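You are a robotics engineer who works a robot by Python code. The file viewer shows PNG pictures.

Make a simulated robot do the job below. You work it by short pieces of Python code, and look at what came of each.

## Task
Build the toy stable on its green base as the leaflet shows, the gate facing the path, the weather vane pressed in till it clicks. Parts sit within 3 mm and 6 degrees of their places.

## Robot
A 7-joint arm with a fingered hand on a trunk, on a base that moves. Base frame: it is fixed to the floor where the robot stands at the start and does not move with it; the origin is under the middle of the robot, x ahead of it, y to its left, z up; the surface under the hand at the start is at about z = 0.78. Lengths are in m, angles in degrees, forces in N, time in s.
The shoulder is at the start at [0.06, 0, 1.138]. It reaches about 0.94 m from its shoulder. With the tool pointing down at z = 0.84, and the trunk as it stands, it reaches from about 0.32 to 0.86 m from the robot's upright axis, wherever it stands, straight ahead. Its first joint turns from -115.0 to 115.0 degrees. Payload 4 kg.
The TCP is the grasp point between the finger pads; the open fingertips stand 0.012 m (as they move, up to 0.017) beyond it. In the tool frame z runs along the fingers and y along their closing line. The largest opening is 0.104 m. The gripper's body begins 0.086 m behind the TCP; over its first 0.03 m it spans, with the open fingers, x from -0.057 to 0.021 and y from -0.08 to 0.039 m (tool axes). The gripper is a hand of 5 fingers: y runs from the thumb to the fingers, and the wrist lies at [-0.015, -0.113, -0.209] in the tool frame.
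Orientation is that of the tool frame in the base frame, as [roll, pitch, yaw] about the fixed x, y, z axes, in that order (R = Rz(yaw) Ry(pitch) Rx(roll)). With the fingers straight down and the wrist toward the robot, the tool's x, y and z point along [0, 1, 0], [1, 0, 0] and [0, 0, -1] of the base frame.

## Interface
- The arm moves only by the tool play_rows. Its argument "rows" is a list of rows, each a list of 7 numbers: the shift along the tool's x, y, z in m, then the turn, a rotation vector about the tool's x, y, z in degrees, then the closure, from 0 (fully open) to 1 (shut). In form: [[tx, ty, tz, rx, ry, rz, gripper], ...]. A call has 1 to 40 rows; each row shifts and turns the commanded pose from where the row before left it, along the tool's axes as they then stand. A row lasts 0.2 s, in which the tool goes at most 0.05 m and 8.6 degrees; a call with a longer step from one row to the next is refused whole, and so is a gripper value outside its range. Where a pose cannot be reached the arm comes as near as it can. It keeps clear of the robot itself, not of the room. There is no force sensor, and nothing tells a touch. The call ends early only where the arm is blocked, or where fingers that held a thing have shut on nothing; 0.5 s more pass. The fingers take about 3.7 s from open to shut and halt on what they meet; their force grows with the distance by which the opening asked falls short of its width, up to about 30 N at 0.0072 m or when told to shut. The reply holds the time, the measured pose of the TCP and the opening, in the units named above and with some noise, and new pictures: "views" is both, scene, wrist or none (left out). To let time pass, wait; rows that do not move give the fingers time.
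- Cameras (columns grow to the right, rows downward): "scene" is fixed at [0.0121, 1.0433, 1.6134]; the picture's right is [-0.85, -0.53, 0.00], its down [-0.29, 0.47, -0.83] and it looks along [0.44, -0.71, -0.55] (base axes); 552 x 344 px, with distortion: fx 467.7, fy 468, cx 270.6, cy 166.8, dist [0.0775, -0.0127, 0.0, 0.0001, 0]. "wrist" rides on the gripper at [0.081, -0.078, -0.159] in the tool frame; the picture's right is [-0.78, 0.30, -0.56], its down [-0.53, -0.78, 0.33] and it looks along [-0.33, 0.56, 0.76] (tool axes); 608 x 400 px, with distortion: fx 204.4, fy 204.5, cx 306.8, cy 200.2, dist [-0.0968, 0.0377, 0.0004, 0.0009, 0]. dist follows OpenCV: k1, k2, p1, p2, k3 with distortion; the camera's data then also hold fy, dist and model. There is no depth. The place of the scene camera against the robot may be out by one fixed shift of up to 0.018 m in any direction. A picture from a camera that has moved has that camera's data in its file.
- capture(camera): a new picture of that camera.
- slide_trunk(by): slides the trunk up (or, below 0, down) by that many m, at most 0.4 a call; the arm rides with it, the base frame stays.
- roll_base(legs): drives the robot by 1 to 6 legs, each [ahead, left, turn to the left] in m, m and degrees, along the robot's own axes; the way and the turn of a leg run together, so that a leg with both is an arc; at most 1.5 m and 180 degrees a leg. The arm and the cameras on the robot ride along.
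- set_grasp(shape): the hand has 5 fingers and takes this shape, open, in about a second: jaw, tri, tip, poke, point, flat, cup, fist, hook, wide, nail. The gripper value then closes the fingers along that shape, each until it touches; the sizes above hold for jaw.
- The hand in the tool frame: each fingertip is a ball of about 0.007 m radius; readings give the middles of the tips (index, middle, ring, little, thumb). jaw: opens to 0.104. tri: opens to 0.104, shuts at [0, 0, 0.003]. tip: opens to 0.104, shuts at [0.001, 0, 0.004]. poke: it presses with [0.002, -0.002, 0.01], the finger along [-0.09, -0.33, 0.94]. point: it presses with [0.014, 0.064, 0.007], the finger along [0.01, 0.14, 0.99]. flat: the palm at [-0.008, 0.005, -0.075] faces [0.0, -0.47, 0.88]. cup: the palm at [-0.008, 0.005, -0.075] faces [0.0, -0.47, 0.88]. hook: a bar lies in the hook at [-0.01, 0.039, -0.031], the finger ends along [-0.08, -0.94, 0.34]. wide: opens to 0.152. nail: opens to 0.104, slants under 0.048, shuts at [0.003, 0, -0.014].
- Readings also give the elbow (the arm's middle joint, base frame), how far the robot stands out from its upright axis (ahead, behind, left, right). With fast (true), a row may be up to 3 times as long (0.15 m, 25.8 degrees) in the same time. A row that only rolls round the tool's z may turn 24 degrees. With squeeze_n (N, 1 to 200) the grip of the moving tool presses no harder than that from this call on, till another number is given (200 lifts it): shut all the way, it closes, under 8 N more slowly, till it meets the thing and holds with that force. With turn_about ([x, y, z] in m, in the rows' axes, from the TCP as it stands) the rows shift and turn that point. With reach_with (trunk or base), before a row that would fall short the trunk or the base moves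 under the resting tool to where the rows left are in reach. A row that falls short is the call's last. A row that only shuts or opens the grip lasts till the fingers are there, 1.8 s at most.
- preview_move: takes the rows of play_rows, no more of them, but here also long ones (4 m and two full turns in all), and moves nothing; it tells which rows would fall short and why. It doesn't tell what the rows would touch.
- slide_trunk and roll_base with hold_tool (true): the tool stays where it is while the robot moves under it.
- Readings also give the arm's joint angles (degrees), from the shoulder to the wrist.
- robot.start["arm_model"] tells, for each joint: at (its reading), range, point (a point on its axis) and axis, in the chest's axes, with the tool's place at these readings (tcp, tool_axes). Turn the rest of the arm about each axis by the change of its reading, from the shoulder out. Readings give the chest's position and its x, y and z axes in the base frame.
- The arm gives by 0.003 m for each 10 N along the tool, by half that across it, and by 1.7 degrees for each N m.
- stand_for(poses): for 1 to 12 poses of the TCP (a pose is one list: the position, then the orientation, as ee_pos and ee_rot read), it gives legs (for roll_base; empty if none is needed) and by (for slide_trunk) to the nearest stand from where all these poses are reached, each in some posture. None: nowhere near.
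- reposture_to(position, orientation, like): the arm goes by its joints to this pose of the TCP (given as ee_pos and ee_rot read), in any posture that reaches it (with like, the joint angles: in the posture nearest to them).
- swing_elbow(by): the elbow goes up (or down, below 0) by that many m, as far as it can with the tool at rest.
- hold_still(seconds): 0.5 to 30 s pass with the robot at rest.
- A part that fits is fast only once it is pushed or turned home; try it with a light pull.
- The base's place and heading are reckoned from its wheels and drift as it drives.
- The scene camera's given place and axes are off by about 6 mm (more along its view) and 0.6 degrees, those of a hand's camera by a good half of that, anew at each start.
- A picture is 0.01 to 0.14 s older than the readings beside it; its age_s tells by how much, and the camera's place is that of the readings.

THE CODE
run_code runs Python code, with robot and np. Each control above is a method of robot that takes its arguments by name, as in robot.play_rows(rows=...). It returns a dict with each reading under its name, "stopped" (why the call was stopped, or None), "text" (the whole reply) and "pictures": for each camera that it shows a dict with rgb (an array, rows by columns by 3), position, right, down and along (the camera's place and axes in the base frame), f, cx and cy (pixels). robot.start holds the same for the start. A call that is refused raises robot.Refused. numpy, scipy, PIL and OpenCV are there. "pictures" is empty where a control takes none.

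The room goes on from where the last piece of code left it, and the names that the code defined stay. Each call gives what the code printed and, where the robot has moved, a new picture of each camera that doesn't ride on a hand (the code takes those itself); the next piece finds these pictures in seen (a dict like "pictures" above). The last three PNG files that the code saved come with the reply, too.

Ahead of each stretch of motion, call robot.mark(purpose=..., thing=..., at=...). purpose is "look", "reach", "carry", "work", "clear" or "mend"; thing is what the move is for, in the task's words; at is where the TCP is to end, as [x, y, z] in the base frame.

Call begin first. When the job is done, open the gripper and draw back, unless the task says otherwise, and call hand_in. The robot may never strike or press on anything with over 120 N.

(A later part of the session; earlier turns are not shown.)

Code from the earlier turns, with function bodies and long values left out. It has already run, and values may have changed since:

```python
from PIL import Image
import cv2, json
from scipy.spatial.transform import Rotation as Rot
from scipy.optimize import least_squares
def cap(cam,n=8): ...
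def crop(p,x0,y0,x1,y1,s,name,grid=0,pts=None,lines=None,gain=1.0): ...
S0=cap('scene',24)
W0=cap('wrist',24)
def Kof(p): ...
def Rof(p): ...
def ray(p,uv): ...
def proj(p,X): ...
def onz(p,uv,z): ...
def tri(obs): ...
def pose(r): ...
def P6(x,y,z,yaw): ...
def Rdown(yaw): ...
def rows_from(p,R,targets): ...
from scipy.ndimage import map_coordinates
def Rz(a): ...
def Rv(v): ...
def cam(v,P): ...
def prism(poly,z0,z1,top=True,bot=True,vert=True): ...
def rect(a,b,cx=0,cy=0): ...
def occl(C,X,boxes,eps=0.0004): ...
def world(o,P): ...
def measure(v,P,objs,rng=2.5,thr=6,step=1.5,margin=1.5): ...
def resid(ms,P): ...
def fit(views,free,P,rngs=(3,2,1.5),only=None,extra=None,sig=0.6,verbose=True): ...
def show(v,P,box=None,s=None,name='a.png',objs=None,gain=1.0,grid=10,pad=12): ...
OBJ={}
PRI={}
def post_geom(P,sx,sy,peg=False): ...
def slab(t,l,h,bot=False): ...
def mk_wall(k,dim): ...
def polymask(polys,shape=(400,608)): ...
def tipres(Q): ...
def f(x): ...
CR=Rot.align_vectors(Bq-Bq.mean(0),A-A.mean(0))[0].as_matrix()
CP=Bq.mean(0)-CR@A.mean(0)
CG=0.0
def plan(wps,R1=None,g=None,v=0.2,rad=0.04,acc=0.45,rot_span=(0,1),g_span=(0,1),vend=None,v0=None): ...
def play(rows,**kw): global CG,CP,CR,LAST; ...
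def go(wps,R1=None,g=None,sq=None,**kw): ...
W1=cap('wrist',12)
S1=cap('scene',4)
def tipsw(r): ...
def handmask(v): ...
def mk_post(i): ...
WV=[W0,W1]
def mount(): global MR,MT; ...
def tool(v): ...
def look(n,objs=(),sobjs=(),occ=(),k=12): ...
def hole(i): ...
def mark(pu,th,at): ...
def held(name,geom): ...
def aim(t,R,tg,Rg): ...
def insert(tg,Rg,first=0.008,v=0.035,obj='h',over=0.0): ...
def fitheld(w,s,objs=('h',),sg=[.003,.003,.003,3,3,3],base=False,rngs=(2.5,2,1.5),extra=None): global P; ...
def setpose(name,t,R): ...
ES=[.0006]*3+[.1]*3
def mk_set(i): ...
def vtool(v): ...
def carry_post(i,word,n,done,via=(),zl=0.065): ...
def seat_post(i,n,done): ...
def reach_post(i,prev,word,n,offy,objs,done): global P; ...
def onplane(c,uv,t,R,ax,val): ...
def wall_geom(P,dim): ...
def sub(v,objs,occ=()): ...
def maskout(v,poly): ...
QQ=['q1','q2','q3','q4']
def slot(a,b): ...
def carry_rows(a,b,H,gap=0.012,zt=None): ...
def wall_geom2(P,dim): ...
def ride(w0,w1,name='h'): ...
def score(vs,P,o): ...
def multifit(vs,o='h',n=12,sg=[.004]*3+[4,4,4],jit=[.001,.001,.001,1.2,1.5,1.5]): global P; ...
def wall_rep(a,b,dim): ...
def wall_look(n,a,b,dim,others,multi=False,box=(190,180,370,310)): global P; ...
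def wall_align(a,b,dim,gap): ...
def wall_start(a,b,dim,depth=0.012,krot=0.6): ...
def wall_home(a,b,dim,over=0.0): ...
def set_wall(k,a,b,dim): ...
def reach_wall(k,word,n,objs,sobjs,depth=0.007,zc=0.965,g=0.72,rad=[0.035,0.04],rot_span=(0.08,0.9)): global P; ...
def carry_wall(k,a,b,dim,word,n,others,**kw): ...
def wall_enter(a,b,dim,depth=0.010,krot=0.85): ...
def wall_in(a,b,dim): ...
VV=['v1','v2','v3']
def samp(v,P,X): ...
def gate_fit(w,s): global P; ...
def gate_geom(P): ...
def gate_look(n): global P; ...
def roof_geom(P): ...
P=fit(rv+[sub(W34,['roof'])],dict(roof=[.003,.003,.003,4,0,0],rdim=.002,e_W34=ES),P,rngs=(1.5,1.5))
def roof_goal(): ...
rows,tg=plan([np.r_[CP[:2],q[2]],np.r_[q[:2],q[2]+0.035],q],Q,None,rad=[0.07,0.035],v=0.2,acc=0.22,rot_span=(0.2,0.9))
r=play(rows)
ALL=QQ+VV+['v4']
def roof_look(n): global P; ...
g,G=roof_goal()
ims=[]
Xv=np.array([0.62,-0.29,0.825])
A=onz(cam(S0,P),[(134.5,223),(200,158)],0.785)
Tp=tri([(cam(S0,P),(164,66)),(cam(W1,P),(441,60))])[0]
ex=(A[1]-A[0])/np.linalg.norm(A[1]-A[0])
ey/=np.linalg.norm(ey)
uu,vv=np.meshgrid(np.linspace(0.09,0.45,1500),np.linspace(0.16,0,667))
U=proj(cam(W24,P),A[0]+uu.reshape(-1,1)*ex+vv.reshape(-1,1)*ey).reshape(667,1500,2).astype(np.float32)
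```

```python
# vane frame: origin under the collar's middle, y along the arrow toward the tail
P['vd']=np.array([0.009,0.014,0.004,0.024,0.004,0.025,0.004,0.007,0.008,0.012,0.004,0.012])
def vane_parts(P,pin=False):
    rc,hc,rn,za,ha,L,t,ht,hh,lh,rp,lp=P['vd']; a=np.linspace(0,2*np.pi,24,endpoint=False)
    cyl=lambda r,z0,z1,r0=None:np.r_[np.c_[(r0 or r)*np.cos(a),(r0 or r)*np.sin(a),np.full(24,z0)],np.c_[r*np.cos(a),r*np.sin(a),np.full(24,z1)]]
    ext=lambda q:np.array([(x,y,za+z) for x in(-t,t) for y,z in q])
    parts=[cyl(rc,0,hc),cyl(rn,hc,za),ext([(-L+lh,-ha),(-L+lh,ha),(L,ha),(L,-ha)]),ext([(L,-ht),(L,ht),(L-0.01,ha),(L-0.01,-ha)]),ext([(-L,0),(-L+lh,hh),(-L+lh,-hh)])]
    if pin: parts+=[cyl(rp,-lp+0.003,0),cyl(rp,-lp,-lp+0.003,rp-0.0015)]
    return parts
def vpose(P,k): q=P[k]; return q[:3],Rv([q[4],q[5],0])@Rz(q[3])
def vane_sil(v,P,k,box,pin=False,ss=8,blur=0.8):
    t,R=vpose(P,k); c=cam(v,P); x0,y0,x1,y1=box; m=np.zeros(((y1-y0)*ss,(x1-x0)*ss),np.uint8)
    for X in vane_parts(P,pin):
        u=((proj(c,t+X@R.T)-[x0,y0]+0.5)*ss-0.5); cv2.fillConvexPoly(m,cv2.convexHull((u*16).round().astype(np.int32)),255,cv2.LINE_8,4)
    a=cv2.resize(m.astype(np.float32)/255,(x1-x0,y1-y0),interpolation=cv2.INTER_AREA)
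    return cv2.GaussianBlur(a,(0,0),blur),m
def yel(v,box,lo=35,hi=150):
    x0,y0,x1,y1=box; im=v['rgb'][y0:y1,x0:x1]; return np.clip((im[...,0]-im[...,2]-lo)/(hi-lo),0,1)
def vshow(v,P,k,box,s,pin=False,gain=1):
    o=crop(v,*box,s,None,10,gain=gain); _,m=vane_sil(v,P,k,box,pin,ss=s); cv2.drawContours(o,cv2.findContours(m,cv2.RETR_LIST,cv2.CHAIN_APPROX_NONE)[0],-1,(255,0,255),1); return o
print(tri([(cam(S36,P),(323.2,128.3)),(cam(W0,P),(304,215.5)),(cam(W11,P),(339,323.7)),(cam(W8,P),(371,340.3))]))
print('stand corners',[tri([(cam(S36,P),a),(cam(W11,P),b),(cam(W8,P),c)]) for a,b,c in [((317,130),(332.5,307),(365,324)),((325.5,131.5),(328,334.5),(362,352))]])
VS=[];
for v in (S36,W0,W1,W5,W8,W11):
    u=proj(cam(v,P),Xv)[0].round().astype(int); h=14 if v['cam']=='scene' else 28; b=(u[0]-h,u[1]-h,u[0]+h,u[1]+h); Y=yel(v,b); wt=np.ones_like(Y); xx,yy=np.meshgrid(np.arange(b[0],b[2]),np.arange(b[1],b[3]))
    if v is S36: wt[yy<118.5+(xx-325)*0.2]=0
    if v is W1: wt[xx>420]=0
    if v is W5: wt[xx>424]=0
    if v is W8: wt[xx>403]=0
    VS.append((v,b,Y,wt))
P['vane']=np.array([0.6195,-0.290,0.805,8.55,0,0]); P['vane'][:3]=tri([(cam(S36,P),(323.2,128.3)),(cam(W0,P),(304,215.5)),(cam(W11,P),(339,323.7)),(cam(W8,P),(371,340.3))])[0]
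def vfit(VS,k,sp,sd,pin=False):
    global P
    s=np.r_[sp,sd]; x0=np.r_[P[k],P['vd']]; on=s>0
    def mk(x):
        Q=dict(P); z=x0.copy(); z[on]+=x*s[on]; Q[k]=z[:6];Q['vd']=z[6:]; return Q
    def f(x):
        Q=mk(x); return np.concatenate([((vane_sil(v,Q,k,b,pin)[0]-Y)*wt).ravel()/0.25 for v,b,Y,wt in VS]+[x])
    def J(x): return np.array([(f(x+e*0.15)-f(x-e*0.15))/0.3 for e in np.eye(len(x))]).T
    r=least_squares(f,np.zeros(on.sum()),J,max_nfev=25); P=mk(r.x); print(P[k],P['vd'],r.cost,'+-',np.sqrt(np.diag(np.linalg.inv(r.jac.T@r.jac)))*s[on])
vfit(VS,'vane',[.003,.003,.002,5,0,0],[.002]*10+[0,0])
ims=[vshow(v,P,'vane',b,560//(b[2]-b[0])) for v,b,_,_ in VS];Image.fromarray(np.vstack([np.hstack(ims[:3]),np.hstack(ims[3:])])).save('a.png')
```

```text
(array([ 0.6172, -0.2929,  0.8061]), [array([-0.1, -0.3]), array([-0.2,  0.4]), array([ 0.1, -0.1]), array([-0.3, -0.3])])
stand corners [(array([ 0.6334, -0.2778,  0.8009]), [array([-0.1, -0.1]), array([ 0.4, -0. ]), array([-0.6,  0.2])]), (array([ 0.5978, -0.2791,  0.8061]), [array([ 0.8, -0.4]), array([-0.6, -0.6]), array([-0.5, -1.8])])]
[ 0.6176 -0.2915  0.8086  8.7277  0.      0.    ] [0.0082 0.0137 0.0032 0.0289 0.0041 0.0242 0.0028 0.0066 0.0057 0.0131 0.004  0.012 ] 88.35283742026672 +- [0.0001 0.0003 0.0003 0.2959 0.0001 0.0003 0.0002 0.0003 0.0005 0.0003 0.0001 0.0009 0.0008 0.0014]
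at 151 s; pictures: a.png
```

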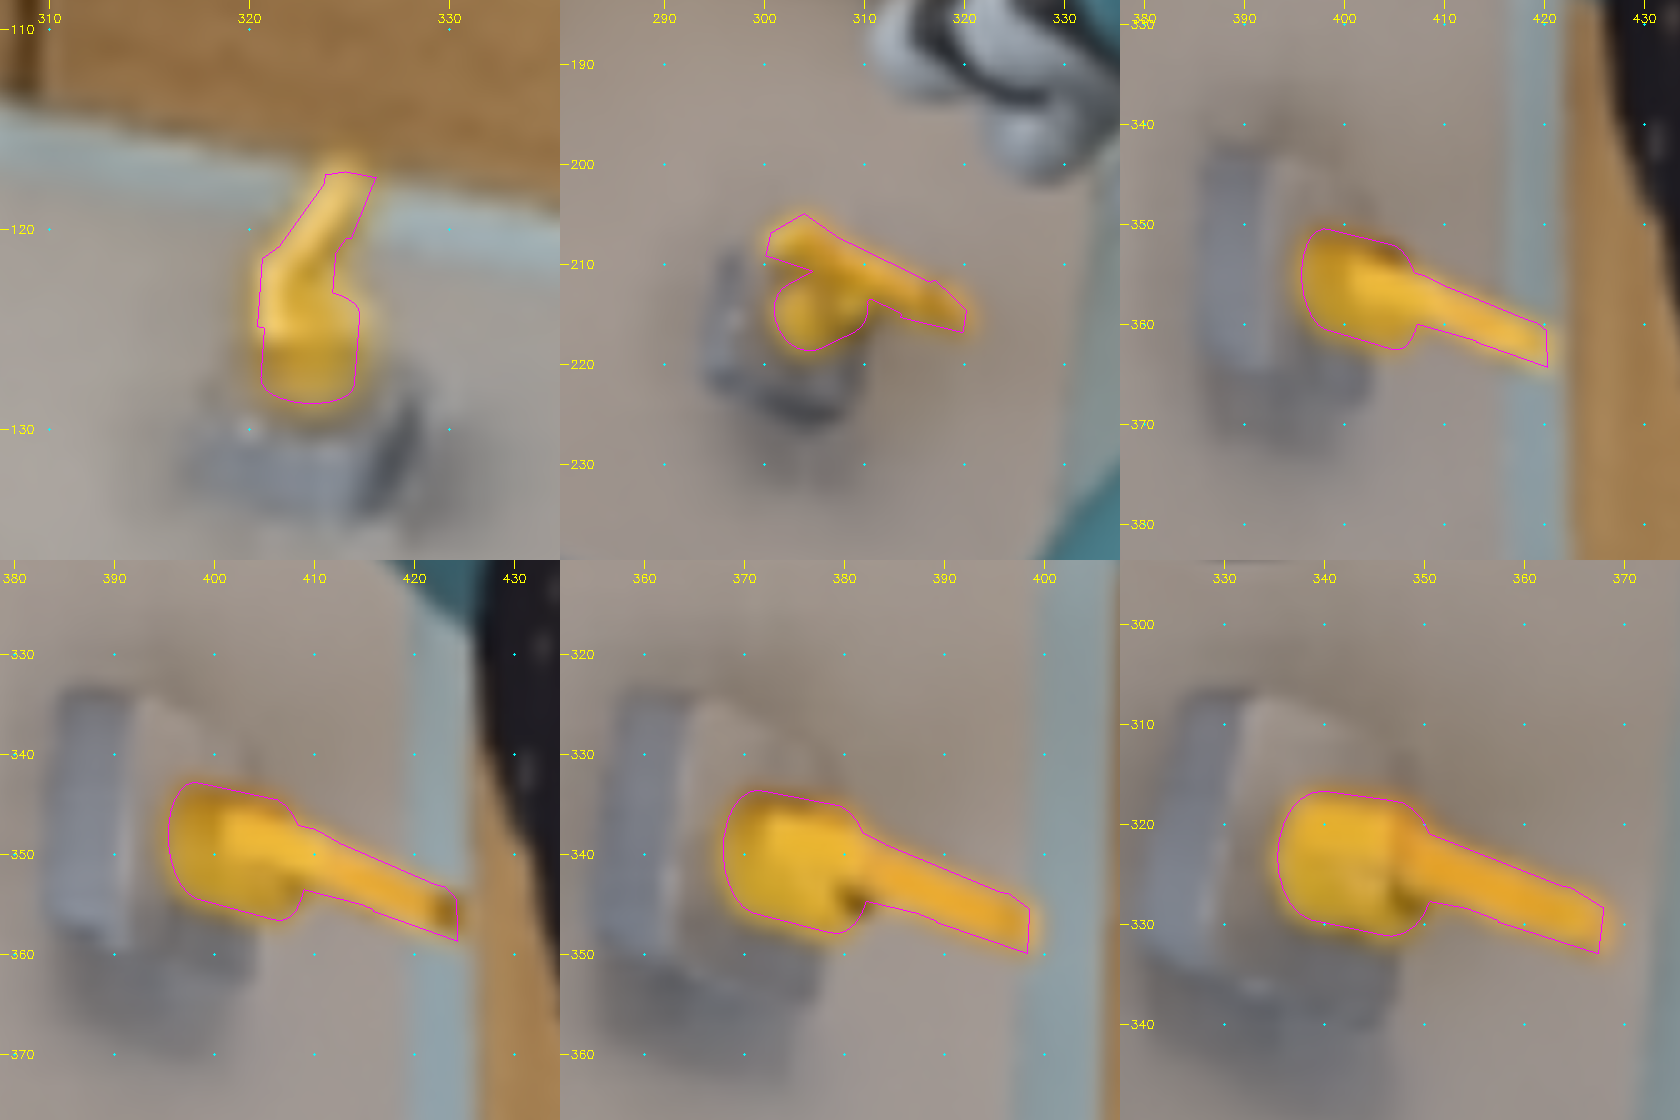

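```python
P['rf']=P['h'].copy(); held('rf',roof_geom)
mark('clear','roof',CP+[0,0,0.05]); play([[0,0,0,0,0,0,0.48]])
tgt=P['vane'][:3]+Rz(8.6)@[0.0012,0,0.029+0.0035]-[0.0006,-0.0004,0]
mark('reach','weather vane',tgt)
rows,tg=plan([np.r_[CP[:2],1.06],np.r_[tgt[:2],0.95],tgt+[0,0,0.018]],Rdown(8.55),0.74,rad=[0.04,0.06],v=0.24,acc=0.3,rot_span=(0.15,0.9),g_span=(0.3,0.7))
pv=robot.preview_move(rows=rows)['text']; print(pv); assert pv.startswith('every')
play(rows)
w,s=look(39,['tray'],ALL+['base','rf'])
P['e_W39']=np.zeros(6);PRI['e_W39']=np.zeros(6)
P=fit([w,s],{'e_W39':ES,'rf':[.002,.002,.001,1,.5,.5]},P,rngs=(2,1.5),verbose=2); p,R=vtool(w); print('arm err',p-CP,LAST['fingertips'],LAST['joint angles'])
Image.fromarray(np.hstack([crop(w,250,205,335,285,9,None,10),vshow(w,P,'vane',(250,205,335,285),9)])).save('a.png');show(s,P,(140,170,280,315),name='b.png');show(w,P,(0,0,608,400),name='c.png',grid=0);
```

```text
t 153.1 n 1 stopped None pos [0.5922 0.411  0.972 ] err mm [ 0.2293 -0.6341 -0.7084] rot err [ 0.    0.22 -0.18] w 0.0547
every row is in reach
fingertips at the last pose, as now bent (base frame): [[0.651, -0.278, 0.854], [0.653, -0.294, 0.854], [0.615, -0.317, 0.914], [0.616, -0.328, 0.92], [0.584, -0.296, 0.855]]
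t 158.5 n 22 stopped None pos [ 0.6189 -0.2911  0.8568] err mm [ 0.7426 -0.1311 -2.2632] rot err [0.04 0.41 0.25] w 0.0291
tool by camera [ 0.6174 -0.293   0.8581] err mm [-0.7916 -1.9957 -0.9725] [-0.    0.25  0.14]
e_W39 [-0.      0.0001 -0.0001  0.0215  0.0066  0.0044] +- [0.0006 0.0006 0.0006 0.0954 0.0995 0.0997]
rf [ 0.5865  0.4128  0.9933 13.249  -0.0301 -0.8692] +- [0.0007 0.0007 0.0008 0.1684 0.1531 0.1894]
W39/tray:8,0.62 S39/q2:71,0.22 S39/q3:68,0.17 S39/q4:48,0.12 S39/v2:32,0.31 S39/v4:25,0.51 S39/base:161,0.20 S39/rf:306,0.31
arm err [-0.0008 -0.0018 -0.0011] [[0.0082, 0.02, 0.0041], [-0.0092, 0.0206, 0.0036], [-0.0253, -0.0067, -0.0549], [-0.0363, -0.0079, -0.0616], [0.0003, -0.0205, 0.0028]] [65.1, 71.7, 51.8, 76.9, -43.1, 24.4, -24.6]
at 159 s; pictures: scene, a.png, b.png, c.png
```

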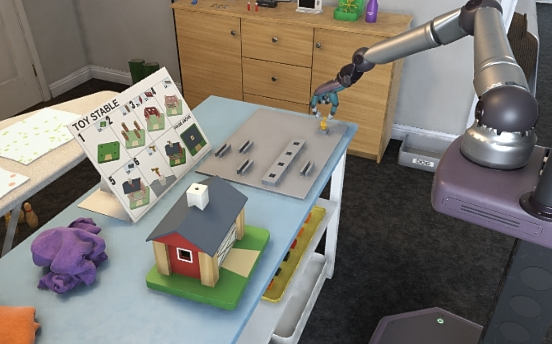

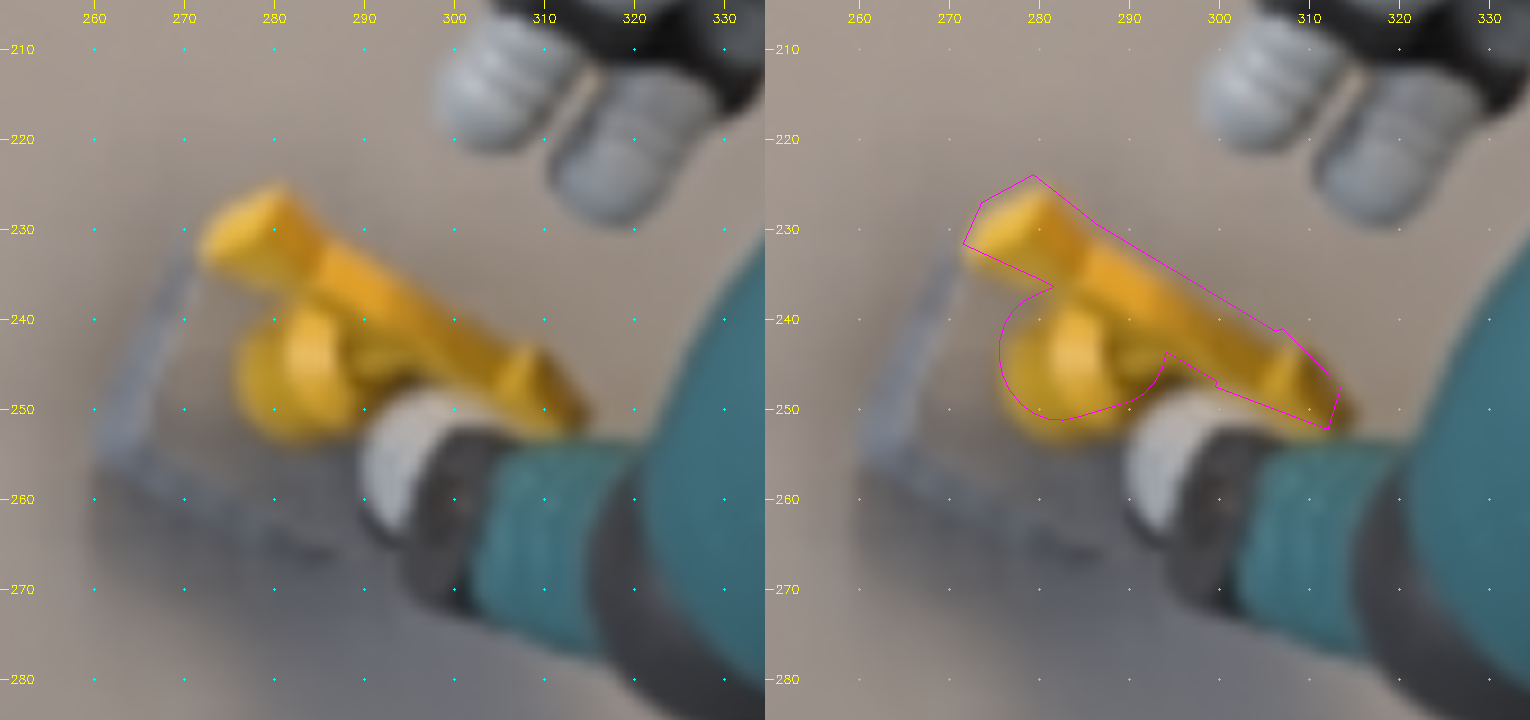

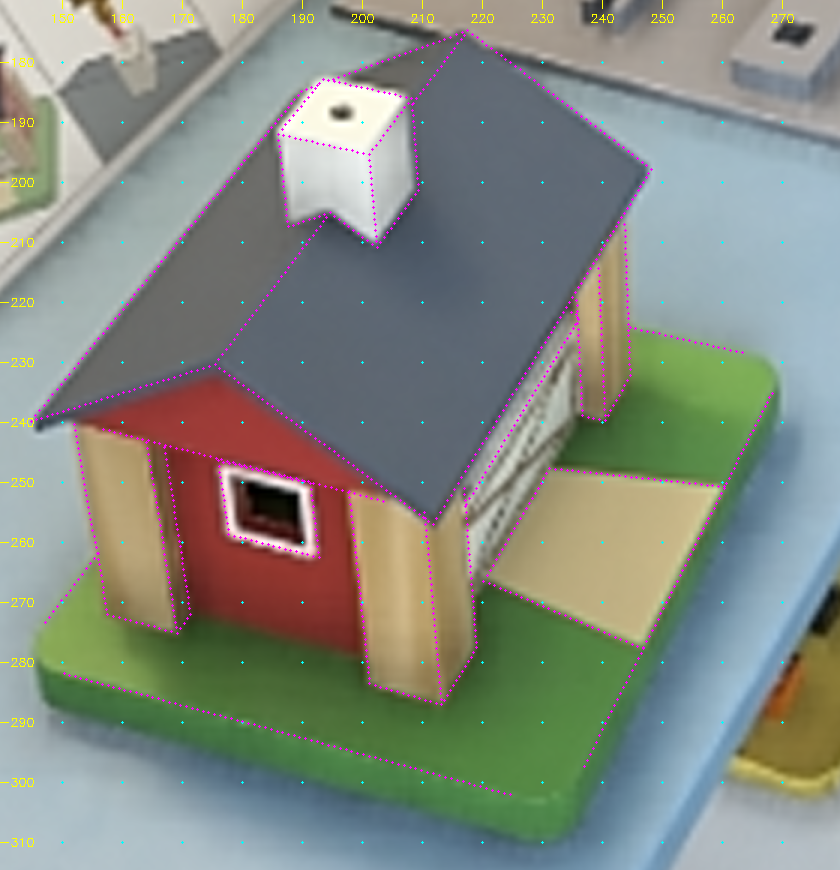

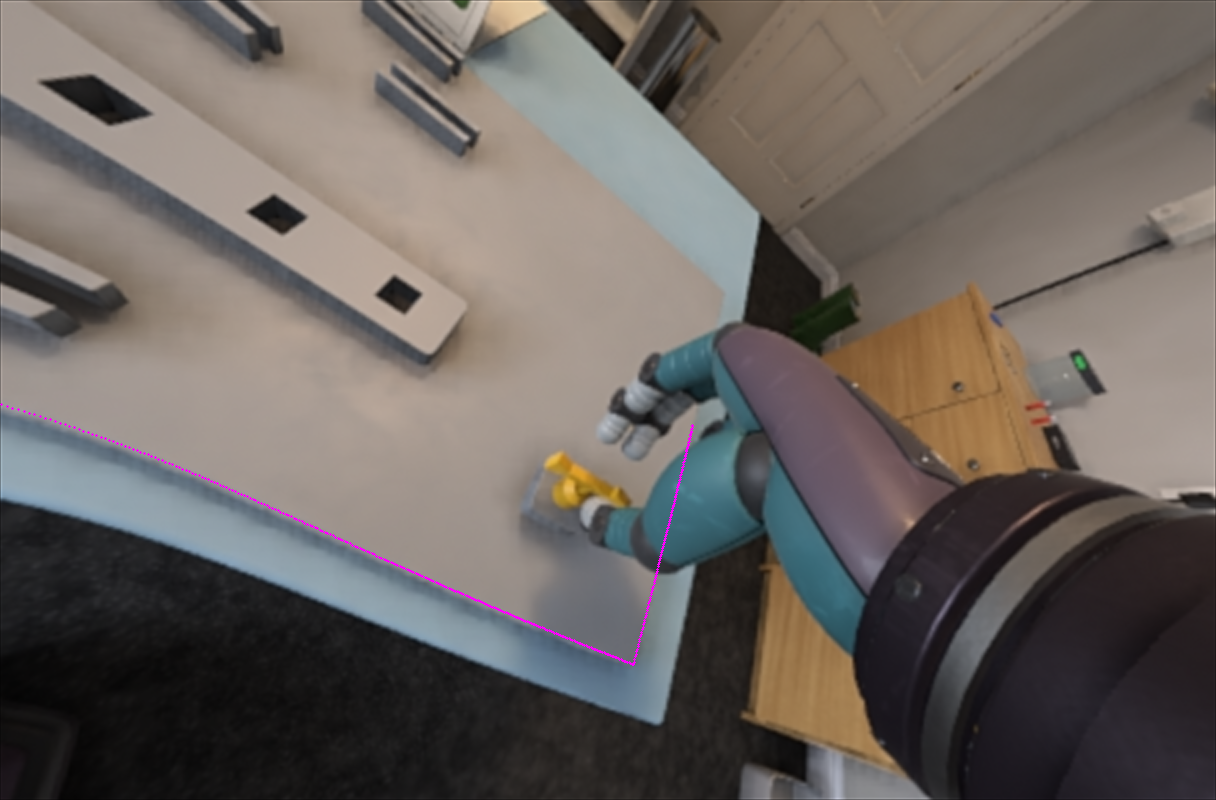

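```python
def f(P):
    x,y,z,yaw,hs,sp=P['rack']; E=[]
    for i in range(4): E+=prism(rect(hs,hs,0,-sp*i),0,0,bot=False,vert=False)
    return np.array([x,y,z]),Rz(yaw),E,[]
OBJ['rack']=f; P['rack']=np.r_[P['p1'][:2],P['p1'][2]-0.1,8.53,0.0088,0.068]
P=fit([sub(W11,['rack'],['p4']),sub(W8,['rack'],['p3','p4']),sub(W5,['rack'],['p2','p3','p4']),sub(W29,['rack']),sub(S36,['rack']),sub(W34,['rack']),sub(W39,['rack'])],dict(rack=[.002,.002,.002,1,.001,.0003],e_W39=[.001]*3+[.1]*3),P,rngs=(3.5,2.5,1.5,1.5),verbose=2)
p,R=vtool(W39); print('arm err',p-CP)
b=(262,215,322,262); Y=yel(W39,b,30,135); wt=1-cv2.GaussianBlur(polymask([[(288,262),(289,250),(295,246.5),(301,247),(307,251),(325,252),(325,265)]]).astype(np.float32),(0,0),0.7)[b[1]:b[3],b[0]:b[2]]
P['vd'][4]=0.003
vfit(VS+[(W39,b,Y,wt*1.5)],'vane',[.003,.003,.002,5,0,0],[.002]*10+[0,0])
def vane_geom(P):
    rc,hc,rn,za,ha,L,t,ht,hh,lh,rp,lp=P['vd']
    q=[(L,ht),(L-0.01,ha),(-L+lh,ha),(-L+lh,hh),(-L,0),(-L+lh,-hh),(-L+lh,-ha),(L-0.01,-ha),(L,-ht)]; E=[]
    for i,(y,z) in enumerate(q):
        y2,z2=q[(i+1)%9]; E+=[[(x,y,za+z),(x,y2,za+z2)] for x in(-t,t)]+[[(-t,y,za+z),(t,y,za+z)]]
    a=np.linspace(0,2*np.pi,13)
    for z in(0,hc): E+=[[(rc*np.cos(a[i]),rc*np.sin(a[i]),z),(rc*np.cos(a[i+1]),rc*np.sin(a[i+1]),z)] for i in range(12)]
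    return E,[((-t,-L+0.005,za-ha),(t,L,za+ha)),((-rc*.7,-rc*.7,0),(rc*.7,rc*.7,hc))]
held('vane',vane_geom)
show(sub(W39,['vane']),P,b,20,'a.png');crop(W39,*b,20,'b.png',5,gain=1.15)
Image.fromarray(np.hstack([crop(S39,305,98,345,140,18,None,5),vshow(S39,P,'vane',(305,98,345,140),18)])).save('c.png')
print('arrow middle in tool',R.T@(P['vane'][:3]+[0,0,P['vd'][3]]-p))
```

```text
rack [0.617  0.0499 0.8066 8.4201 0.0088 0.0677] +- [0.0001 0.0001 0.0002 0.0417 0.     0.    ]
e_W39 [ 0.0005  0.0017 -0.0004  0.0646 -0.0187 -0.082 ] +- [0.0004 0.0004 0.0005 0.0783 0.091  0.0703]
W11/rack:128,0.14 W8/rack:76,0.09 W5/rack:34,0.08 W29/rack:54,0.24 S36/rack:22,0.10 W34/rack:83,0.20 W39/rack:160,0.10
arm err [-0.0003 -0.0003 -0.0015]
[ 0.6176 -0.292   0.8078  8.5019  0.      0.    ] [0.0082 0.0137 0.0032 0.0286 0.0029 0.0246 0.0028 0.0077 0.0049 0.0135 0.004  0.012 ] 238.42879972606312 +- [0.0001 0.0001 0.0002 0.1575 0.0001 0.0003 0.0002 0.0002 0.0002 0.0001 0.0001 0.0003 0.0005 0.0006]
arrow middle in tool [-0.0007 -0.0002  0.0211]
at 159 s; pictures: a.png, b.png, c.png
```

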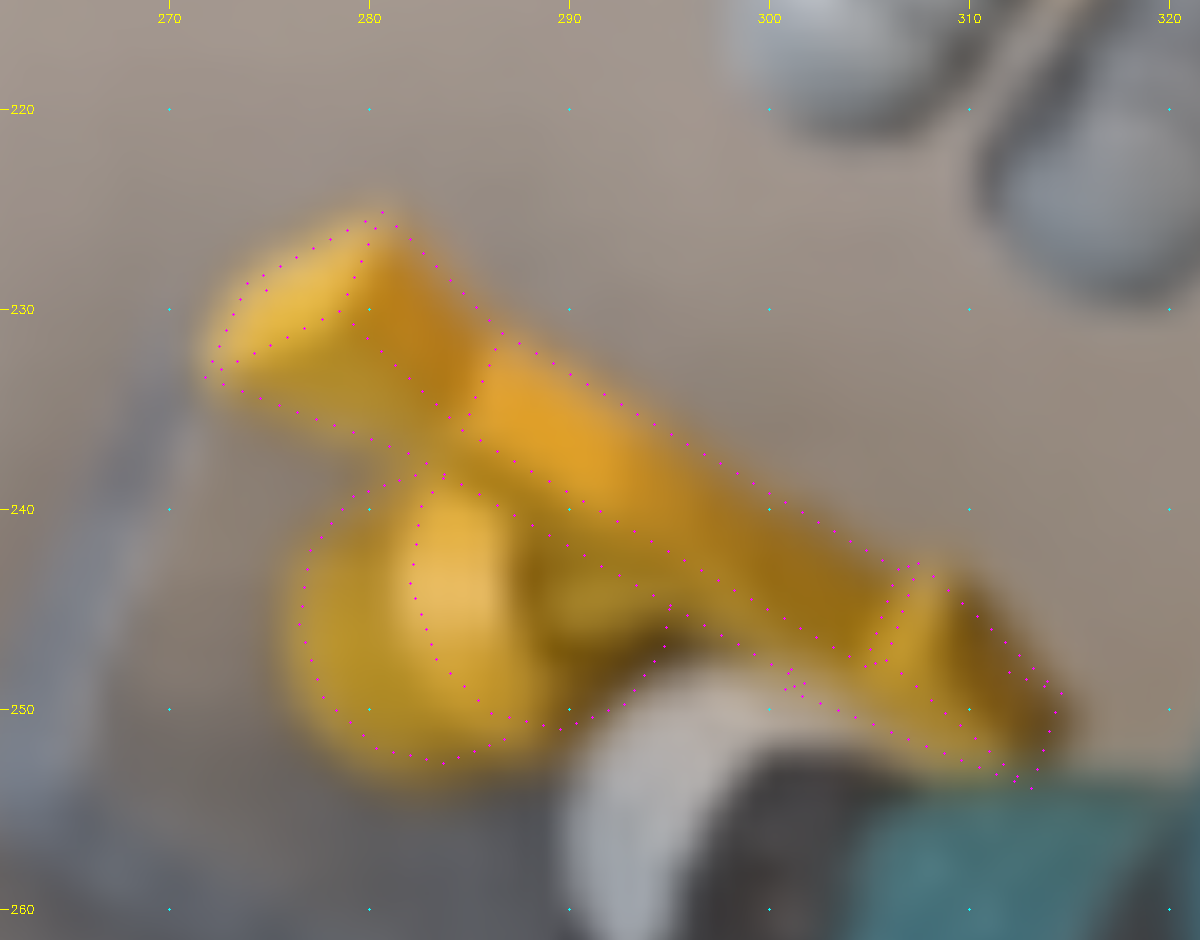

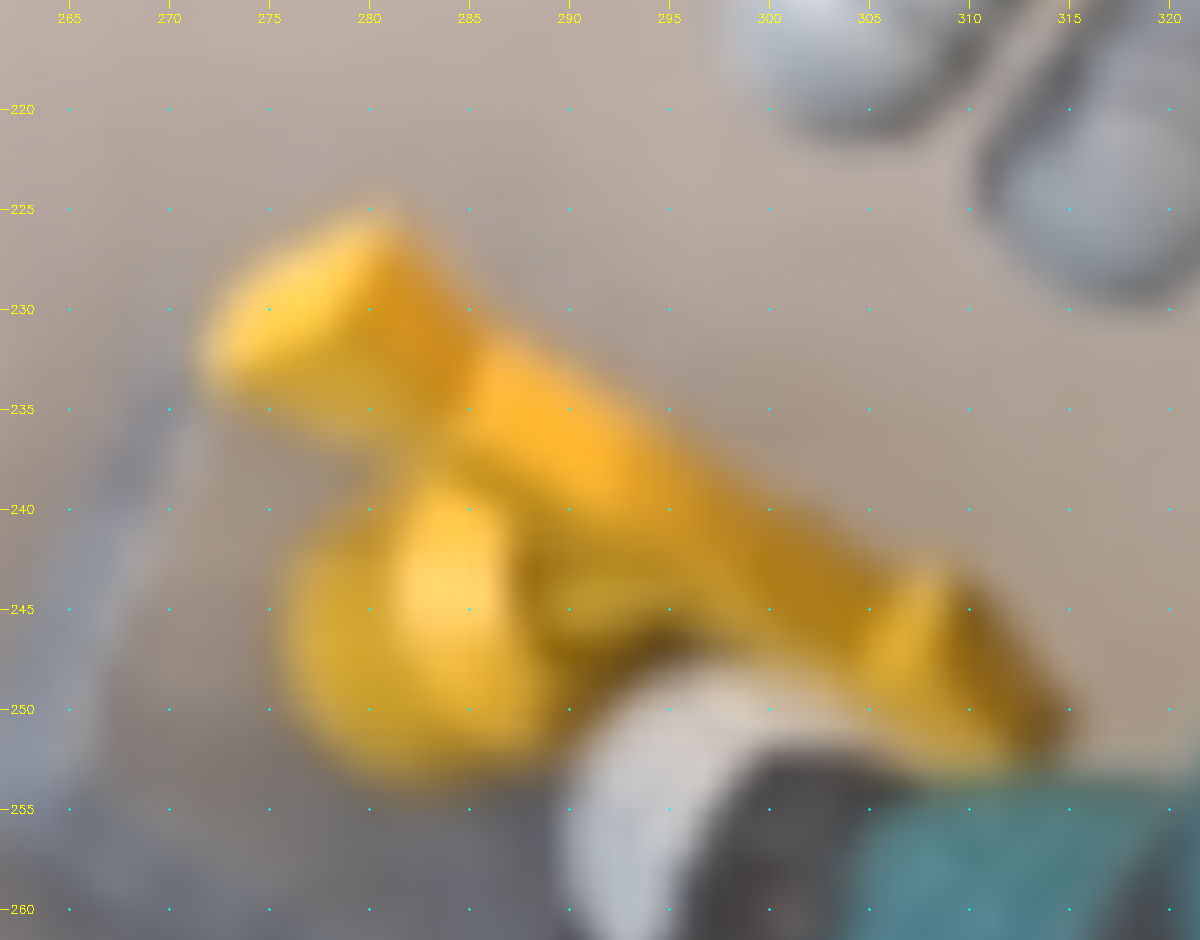

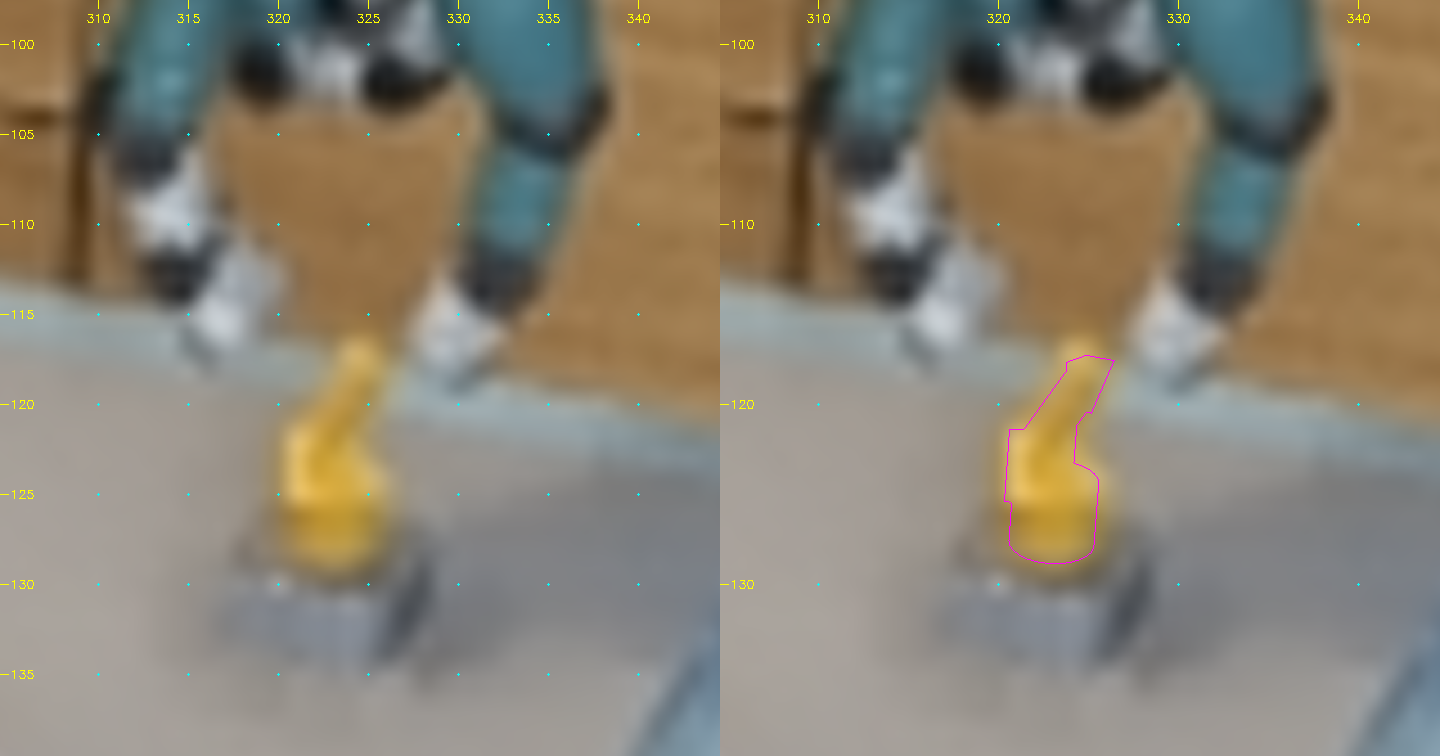

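```python
def toolcam(P):
    v=dict(W39); v['position']=MT.copy(); v['right'],v['down'],v['along']=MR.T; v['name']='tool'; return cam(v,P)
tc=toolcam(P); print(len(WV),MT,tc['position'])
def circ(v,X,r0,angs):
    c=proj(tc,X)[0]; rp=r0*204.4/np.linalg.norm(X-tc['position']); pts=[]
    for a in np.radians(angs):
        d=np.array([np.cos(a),np.sin(a)]); ts=np.arange(rp-3,rp+3.01,0.125); Q=c+ts[:,None]*d
        pr=np.stack([map_coordinates(v['rgb'][...,k],[Q[:,1],Q[:,0]],order=3) for k in range(3)],-1); g=np.linalg.norm(pr[8:]-pr[:-8],axis=1); pts.append(c+d*ts[4:-4][g.argmax()])
    pts=np.array(pts); s=least_squares(lambda x:np.r_[np.linalg.norm(pts-x[:2],axis=1)-x[2],(x[2]-rp)*0.3],np.r_[c,rp],loss='cauchy',f_scale=0.3); return c,s.x,rp
ims=[]
for v in (W14,W20,W24,W29,W39,W1):
    ft=np.array(v['r']['fingertips']); o=crop(v,290,192,330,235,12,None,10); out=[]
    for i in (0,1):
        c,x,rp=circ(v,ft[i],0.007,np.arange(40,221,12)); X=onplane(tc,[x[:2]],np.zeros(3),np.eye(3),2,ft[i][2])[0]; out.append((((X-ft[i])*1000).round(1)[:2],round(x[2]/rp*7,1)))
        I=lambda u:(int((u[0]-290+.5)*12),int((u[1]-192+.5)*12)); cv2.circle(o,I(c),int(rp*12),(255,0,255),1);cv2.circle(o,I(x),int(x[2]*12),(0,255,0),1)
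    print(v['name'],out); ims.append(o)
Image.fromarray(np.vstack([np.hstack(ims[:3]),np.hstack(ims[3:])])).save('a.png')
ims=[]
for w,s in ((W39,S39),(W14,S14),(W20,S20),(W29,S29),(W5,S5),(W1,S1)):
    p,R=vtool(w); T_=p+np.array(w['r']['fingertips'])@R.T; c=cam(s,P); u=proj(c,p)[0].round().astype(int); o=crop(s,u[0]-20,u[1]-14,u[0]+20,u[1]+10,13,None)
    for i in (0,1,4):
        q=proj(c,T_[i])[0]; cv2.circle(o,(int((q[0]-u[0]+20.5)*13),int((q[1]-u[1]+14.5)*13)),int((0.008 if i==4 else 0.007)*468/np.linalg.norm(T_[i]-c['position'])*13),(255,0,255),1)
    ims.append(o)
Image.fromarray(np.vstack([np.hstack(ims[:3]),np.hstack(ims[3:])])).save('b.png')
```

```text
40 [ 0.0816 -0.0777 -0.1587] [ 0.0827 -0.0822 -0.16  ]
W14 [(array([-0.5,  1.6]), np.float64(6.8)), (array([0.3, 1.2]), np.float64(6.9))]
W20 [(array([-1. ,  0.3]), np.float64(6.7)), (array([-0.2,  0.6]), np.float64(6.9))]
W24 [(array([-0.5,  0.4]), np.float64(6.7)), (array([0.2, 0.1]), np.float64(6.9))]
W29 [(array([ 0.2, -0.3]), np.float64(6.4)), (array([-0.2,  0.1]), np.float64(7.3))]
W39 [(array([-0.3,  1.1]), np.float64(6.7)), (array([0.3, 1.2]), np.float64(7.4))]
W1 [(array([ 0.8, -0.1]), np.float64(6.4)), (array([-0.5, -0.1]), np.float64(5.8))]
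at 159 s; pictures: a.png, b.png
```

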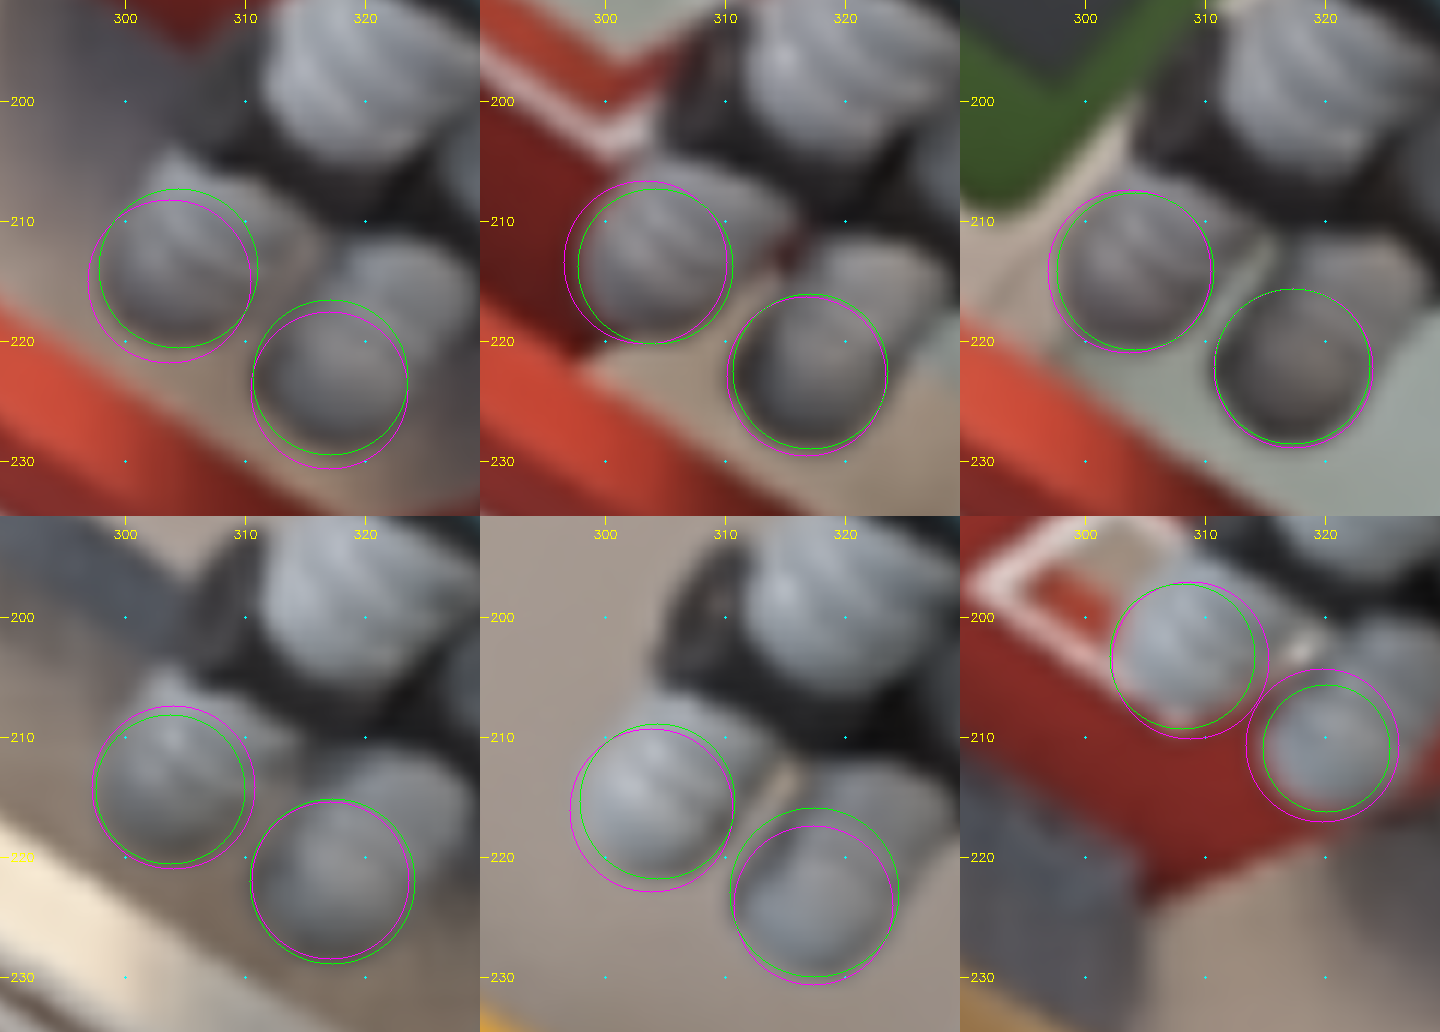

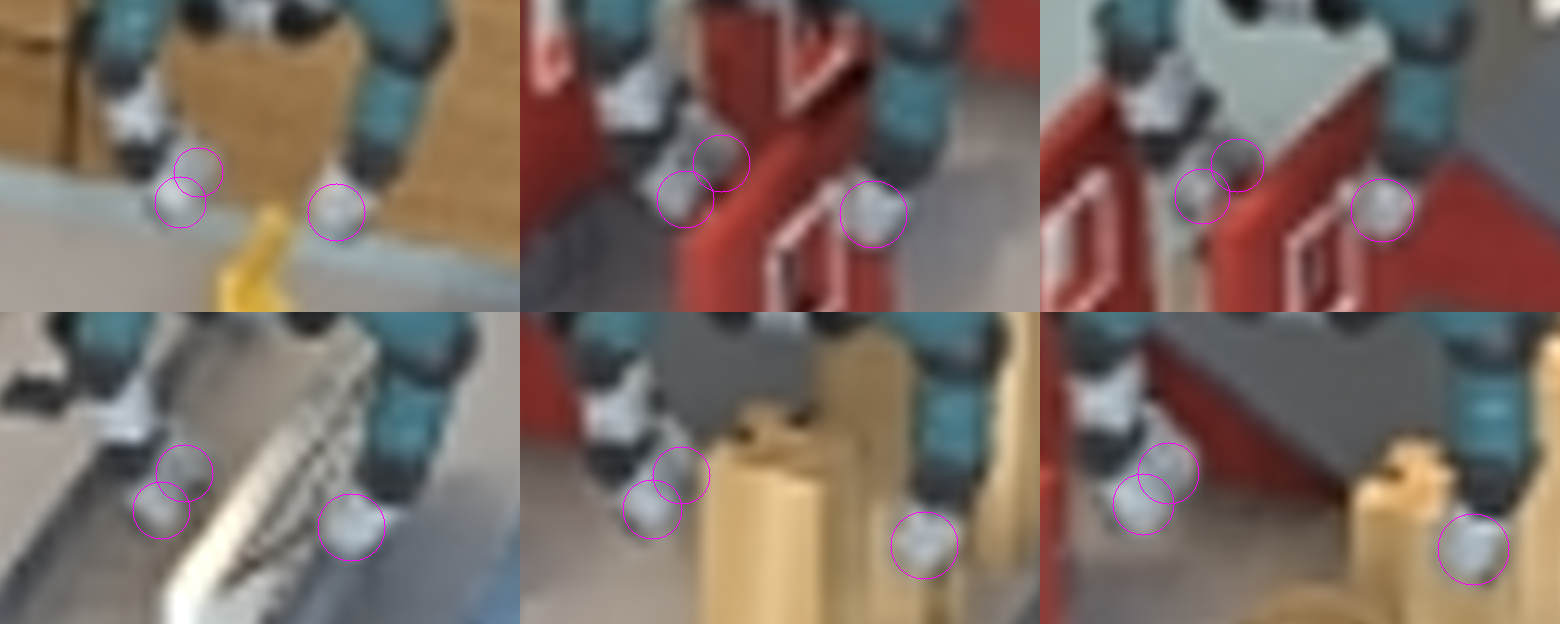

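```python
go([CP+CR@[-0.0004,0.001,0.0182]],None,0.80,v=0.05,acc=0.15)
w,s=look(40,['rack','vane'],['vane'])
P['e_W40']=np.zeros(6);PRI['e_W40']=np.zeros(6)
P=fit([sub(w,['rack'])],{'e_W40':ES},P,rngs=(3,2,1.5),verbose=2); P=fit([w],{'e_W40':ES},P,rngs=(1.5,1.5),verbose=2); p,R=vtool(w); print('arm err',p-CP,LAST['fingertips'])
print('arrow middle in tool',R.T@(P['vane'][:3]+[0,0,P['vd'][3]]-p))
show(w,P,(262,205,335,275),14,'a.png');crop(s,305,100,345,140,20,'b.png',5);
```

```text
t 159.9 n 4 stopped None pos [ 0.6194 -0.2911  0.8398] err mm [ 0.1943  0.1158 -1.0632] rot err [0.04 0.41 0.25] w 0.0212
tool by camera [ 0.619  -0.2903  0.839 ] err mm [-0.2224  0.9001 -1.8871] [0.05 0.36 0.16]
e_W40 [ 0.0002 -0.0002  0.0005  0.0597 -0.0518 -0.0867] +- [0.0004 0.0003 0.0004 0.066  0.0827 0.0604]
W40/rack:173,0.10
e_W40 [ 0.0001 -0.0003  0.0009  0.0182 -0.0532 -0.0824] +- [0.0003 0.0003 0.0003 0.0588 0.0814 0.0411]
W40/rack:173,0.11 W40/vane:78,0.26
arm err [-0.0001  0.0005 -0.001 ] [[0.0079, 0.0182, 0.0036], [-0.0094, 0.017, 0.0044], [-0.0253, -0.0067, -0.0549], [-0.0363, -0.0079, -0.0616], [0.0001, -0.0177, 0.0029]]
arrow middle in tool [-0.0011 -0.0016  0.0034]
at 160 s; pictures: scene, a.png, b.png
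```

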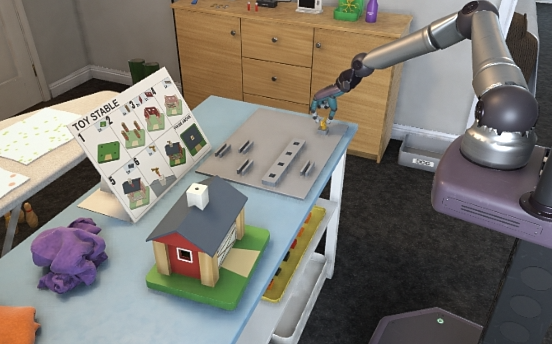

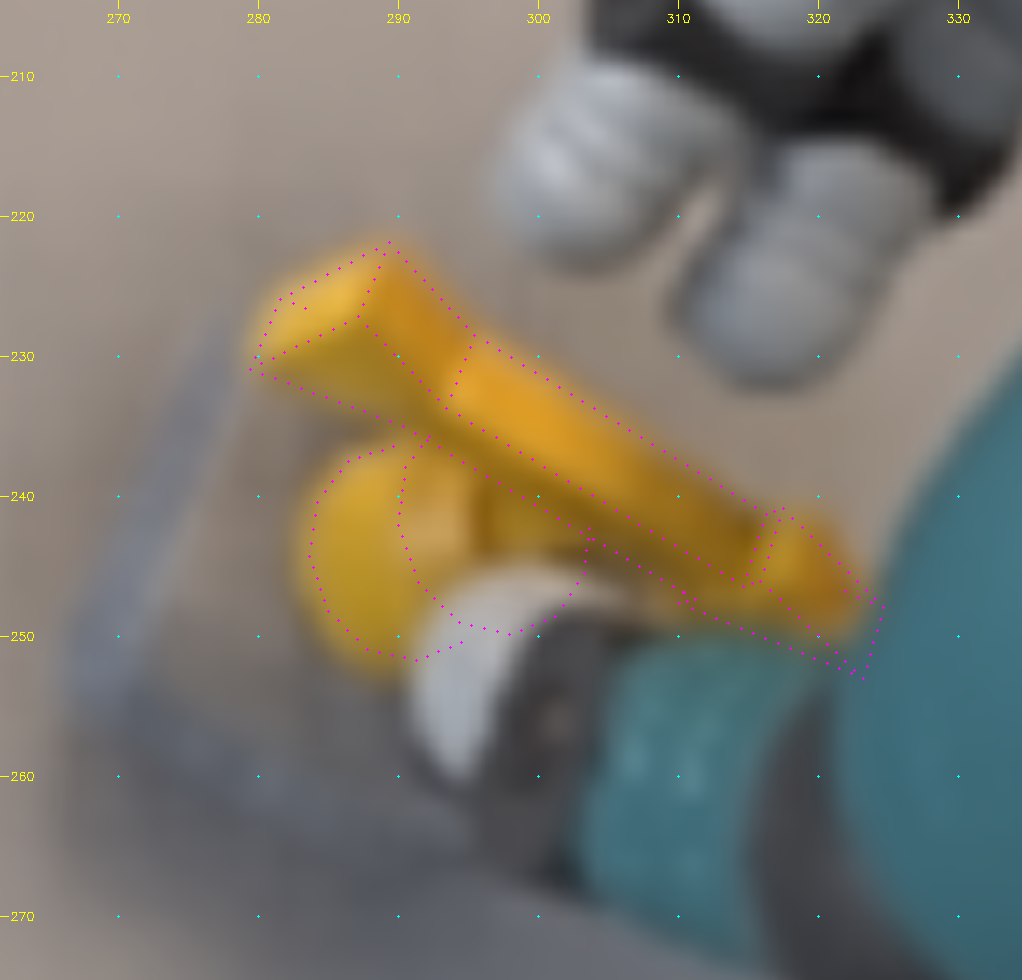

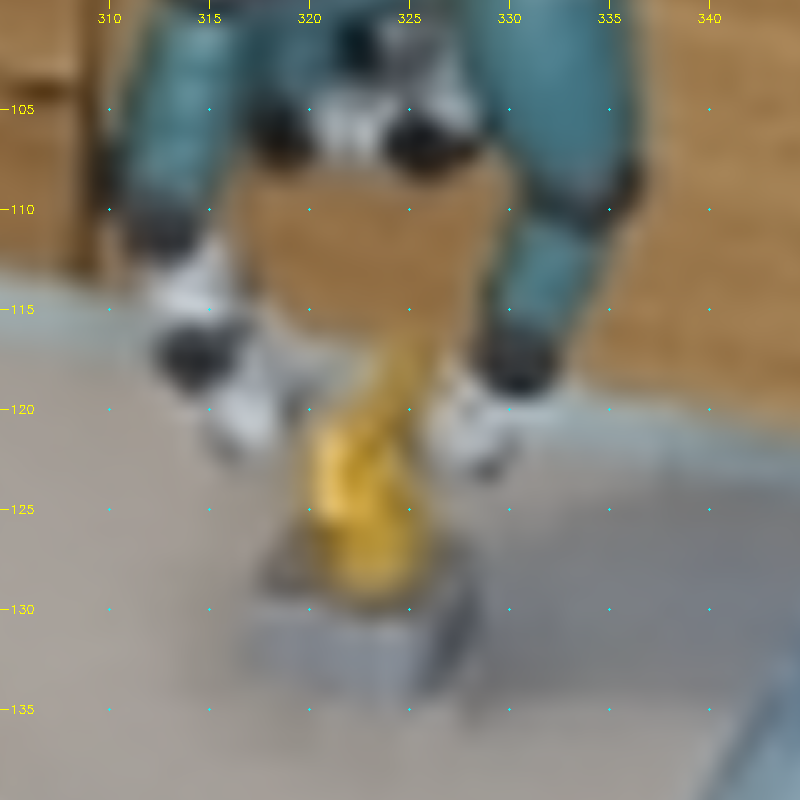

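```python
r=play([[0,0,0,0,0,0,1.0]],squeeze_n=12); print(r['text'])
held('h',vane_geom); P['h']=P['vane'].copy()
w,s=look(41,['rack','h'],['h'])
P['e_W41']=np.zeros(6);PRI['e_W41']=np.zeros(6)
P=fit([sub(w,['rack'])],{'e_W41':ES},P,rngs=(3,2,1.5),verbose=2)
show(w,P,(262,205,335,275),14,'a.png');crop(s,305,100,345,140,20,'b.png',5);
```

```text
t 161.8 n 1 stopped None pos [ 0.6193 -0.2911  0.8399] err mm [ 0.0943  0.1158 -0.9632] rot err [0.04 0.41 0.25] w 0.0024
time: 161.8
ee_pos: [0.6193, -0.2911, 0.8399]
ee_rot: [-179.6, -0.1, 98.8]
width: 0.0024
shape: tri
fingertips: [[0.0082, 0.0072, 0.0037], [-0.0085, 0.0073, 0.0042], [-0.0251, -0.0069, -0.061], [-0.0353, -0.0066, -0.0667], [0.0001, -0.0093, 0.0032]]
joint angles: [64.4, 73.5, 50.7, 76.1, -43.4, 23.1, -25.1]
elbow: [0.2068, -0.3005, 1.2379]
joints allow a turn about the tool's z of: [160.0, -70.0]
trunk travel left (down, up): [-0.718, 0.272]
robot x, y, heading: [-0.0006, -0.0004, -0.2]
stands out: [0.669, 0.276, 0.276, 0.381]
chest position: [0.0086, -0.0078, 1.1379]
chest axes: [[1.0, 0.0, -0.0068], [0.0, 1.0, 0.0062], [0.0068, -0.0062, 1.0]]
tool by camera [ 0.619  -0.2903  0.8391] err mm [-0.2379  0.8872 -1.7828] [0.06 0.37 0.16]
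e_W41 [ 0.0002 -0.0002  0.0004  0.0556 -0.0462 -0.0884] +- [0.0004 0.0003 0.0004 0.0661 0.0828 0.0608]
W41/rack:173,0.12
at 162 s; pictures: scene, a.png, b.png
```

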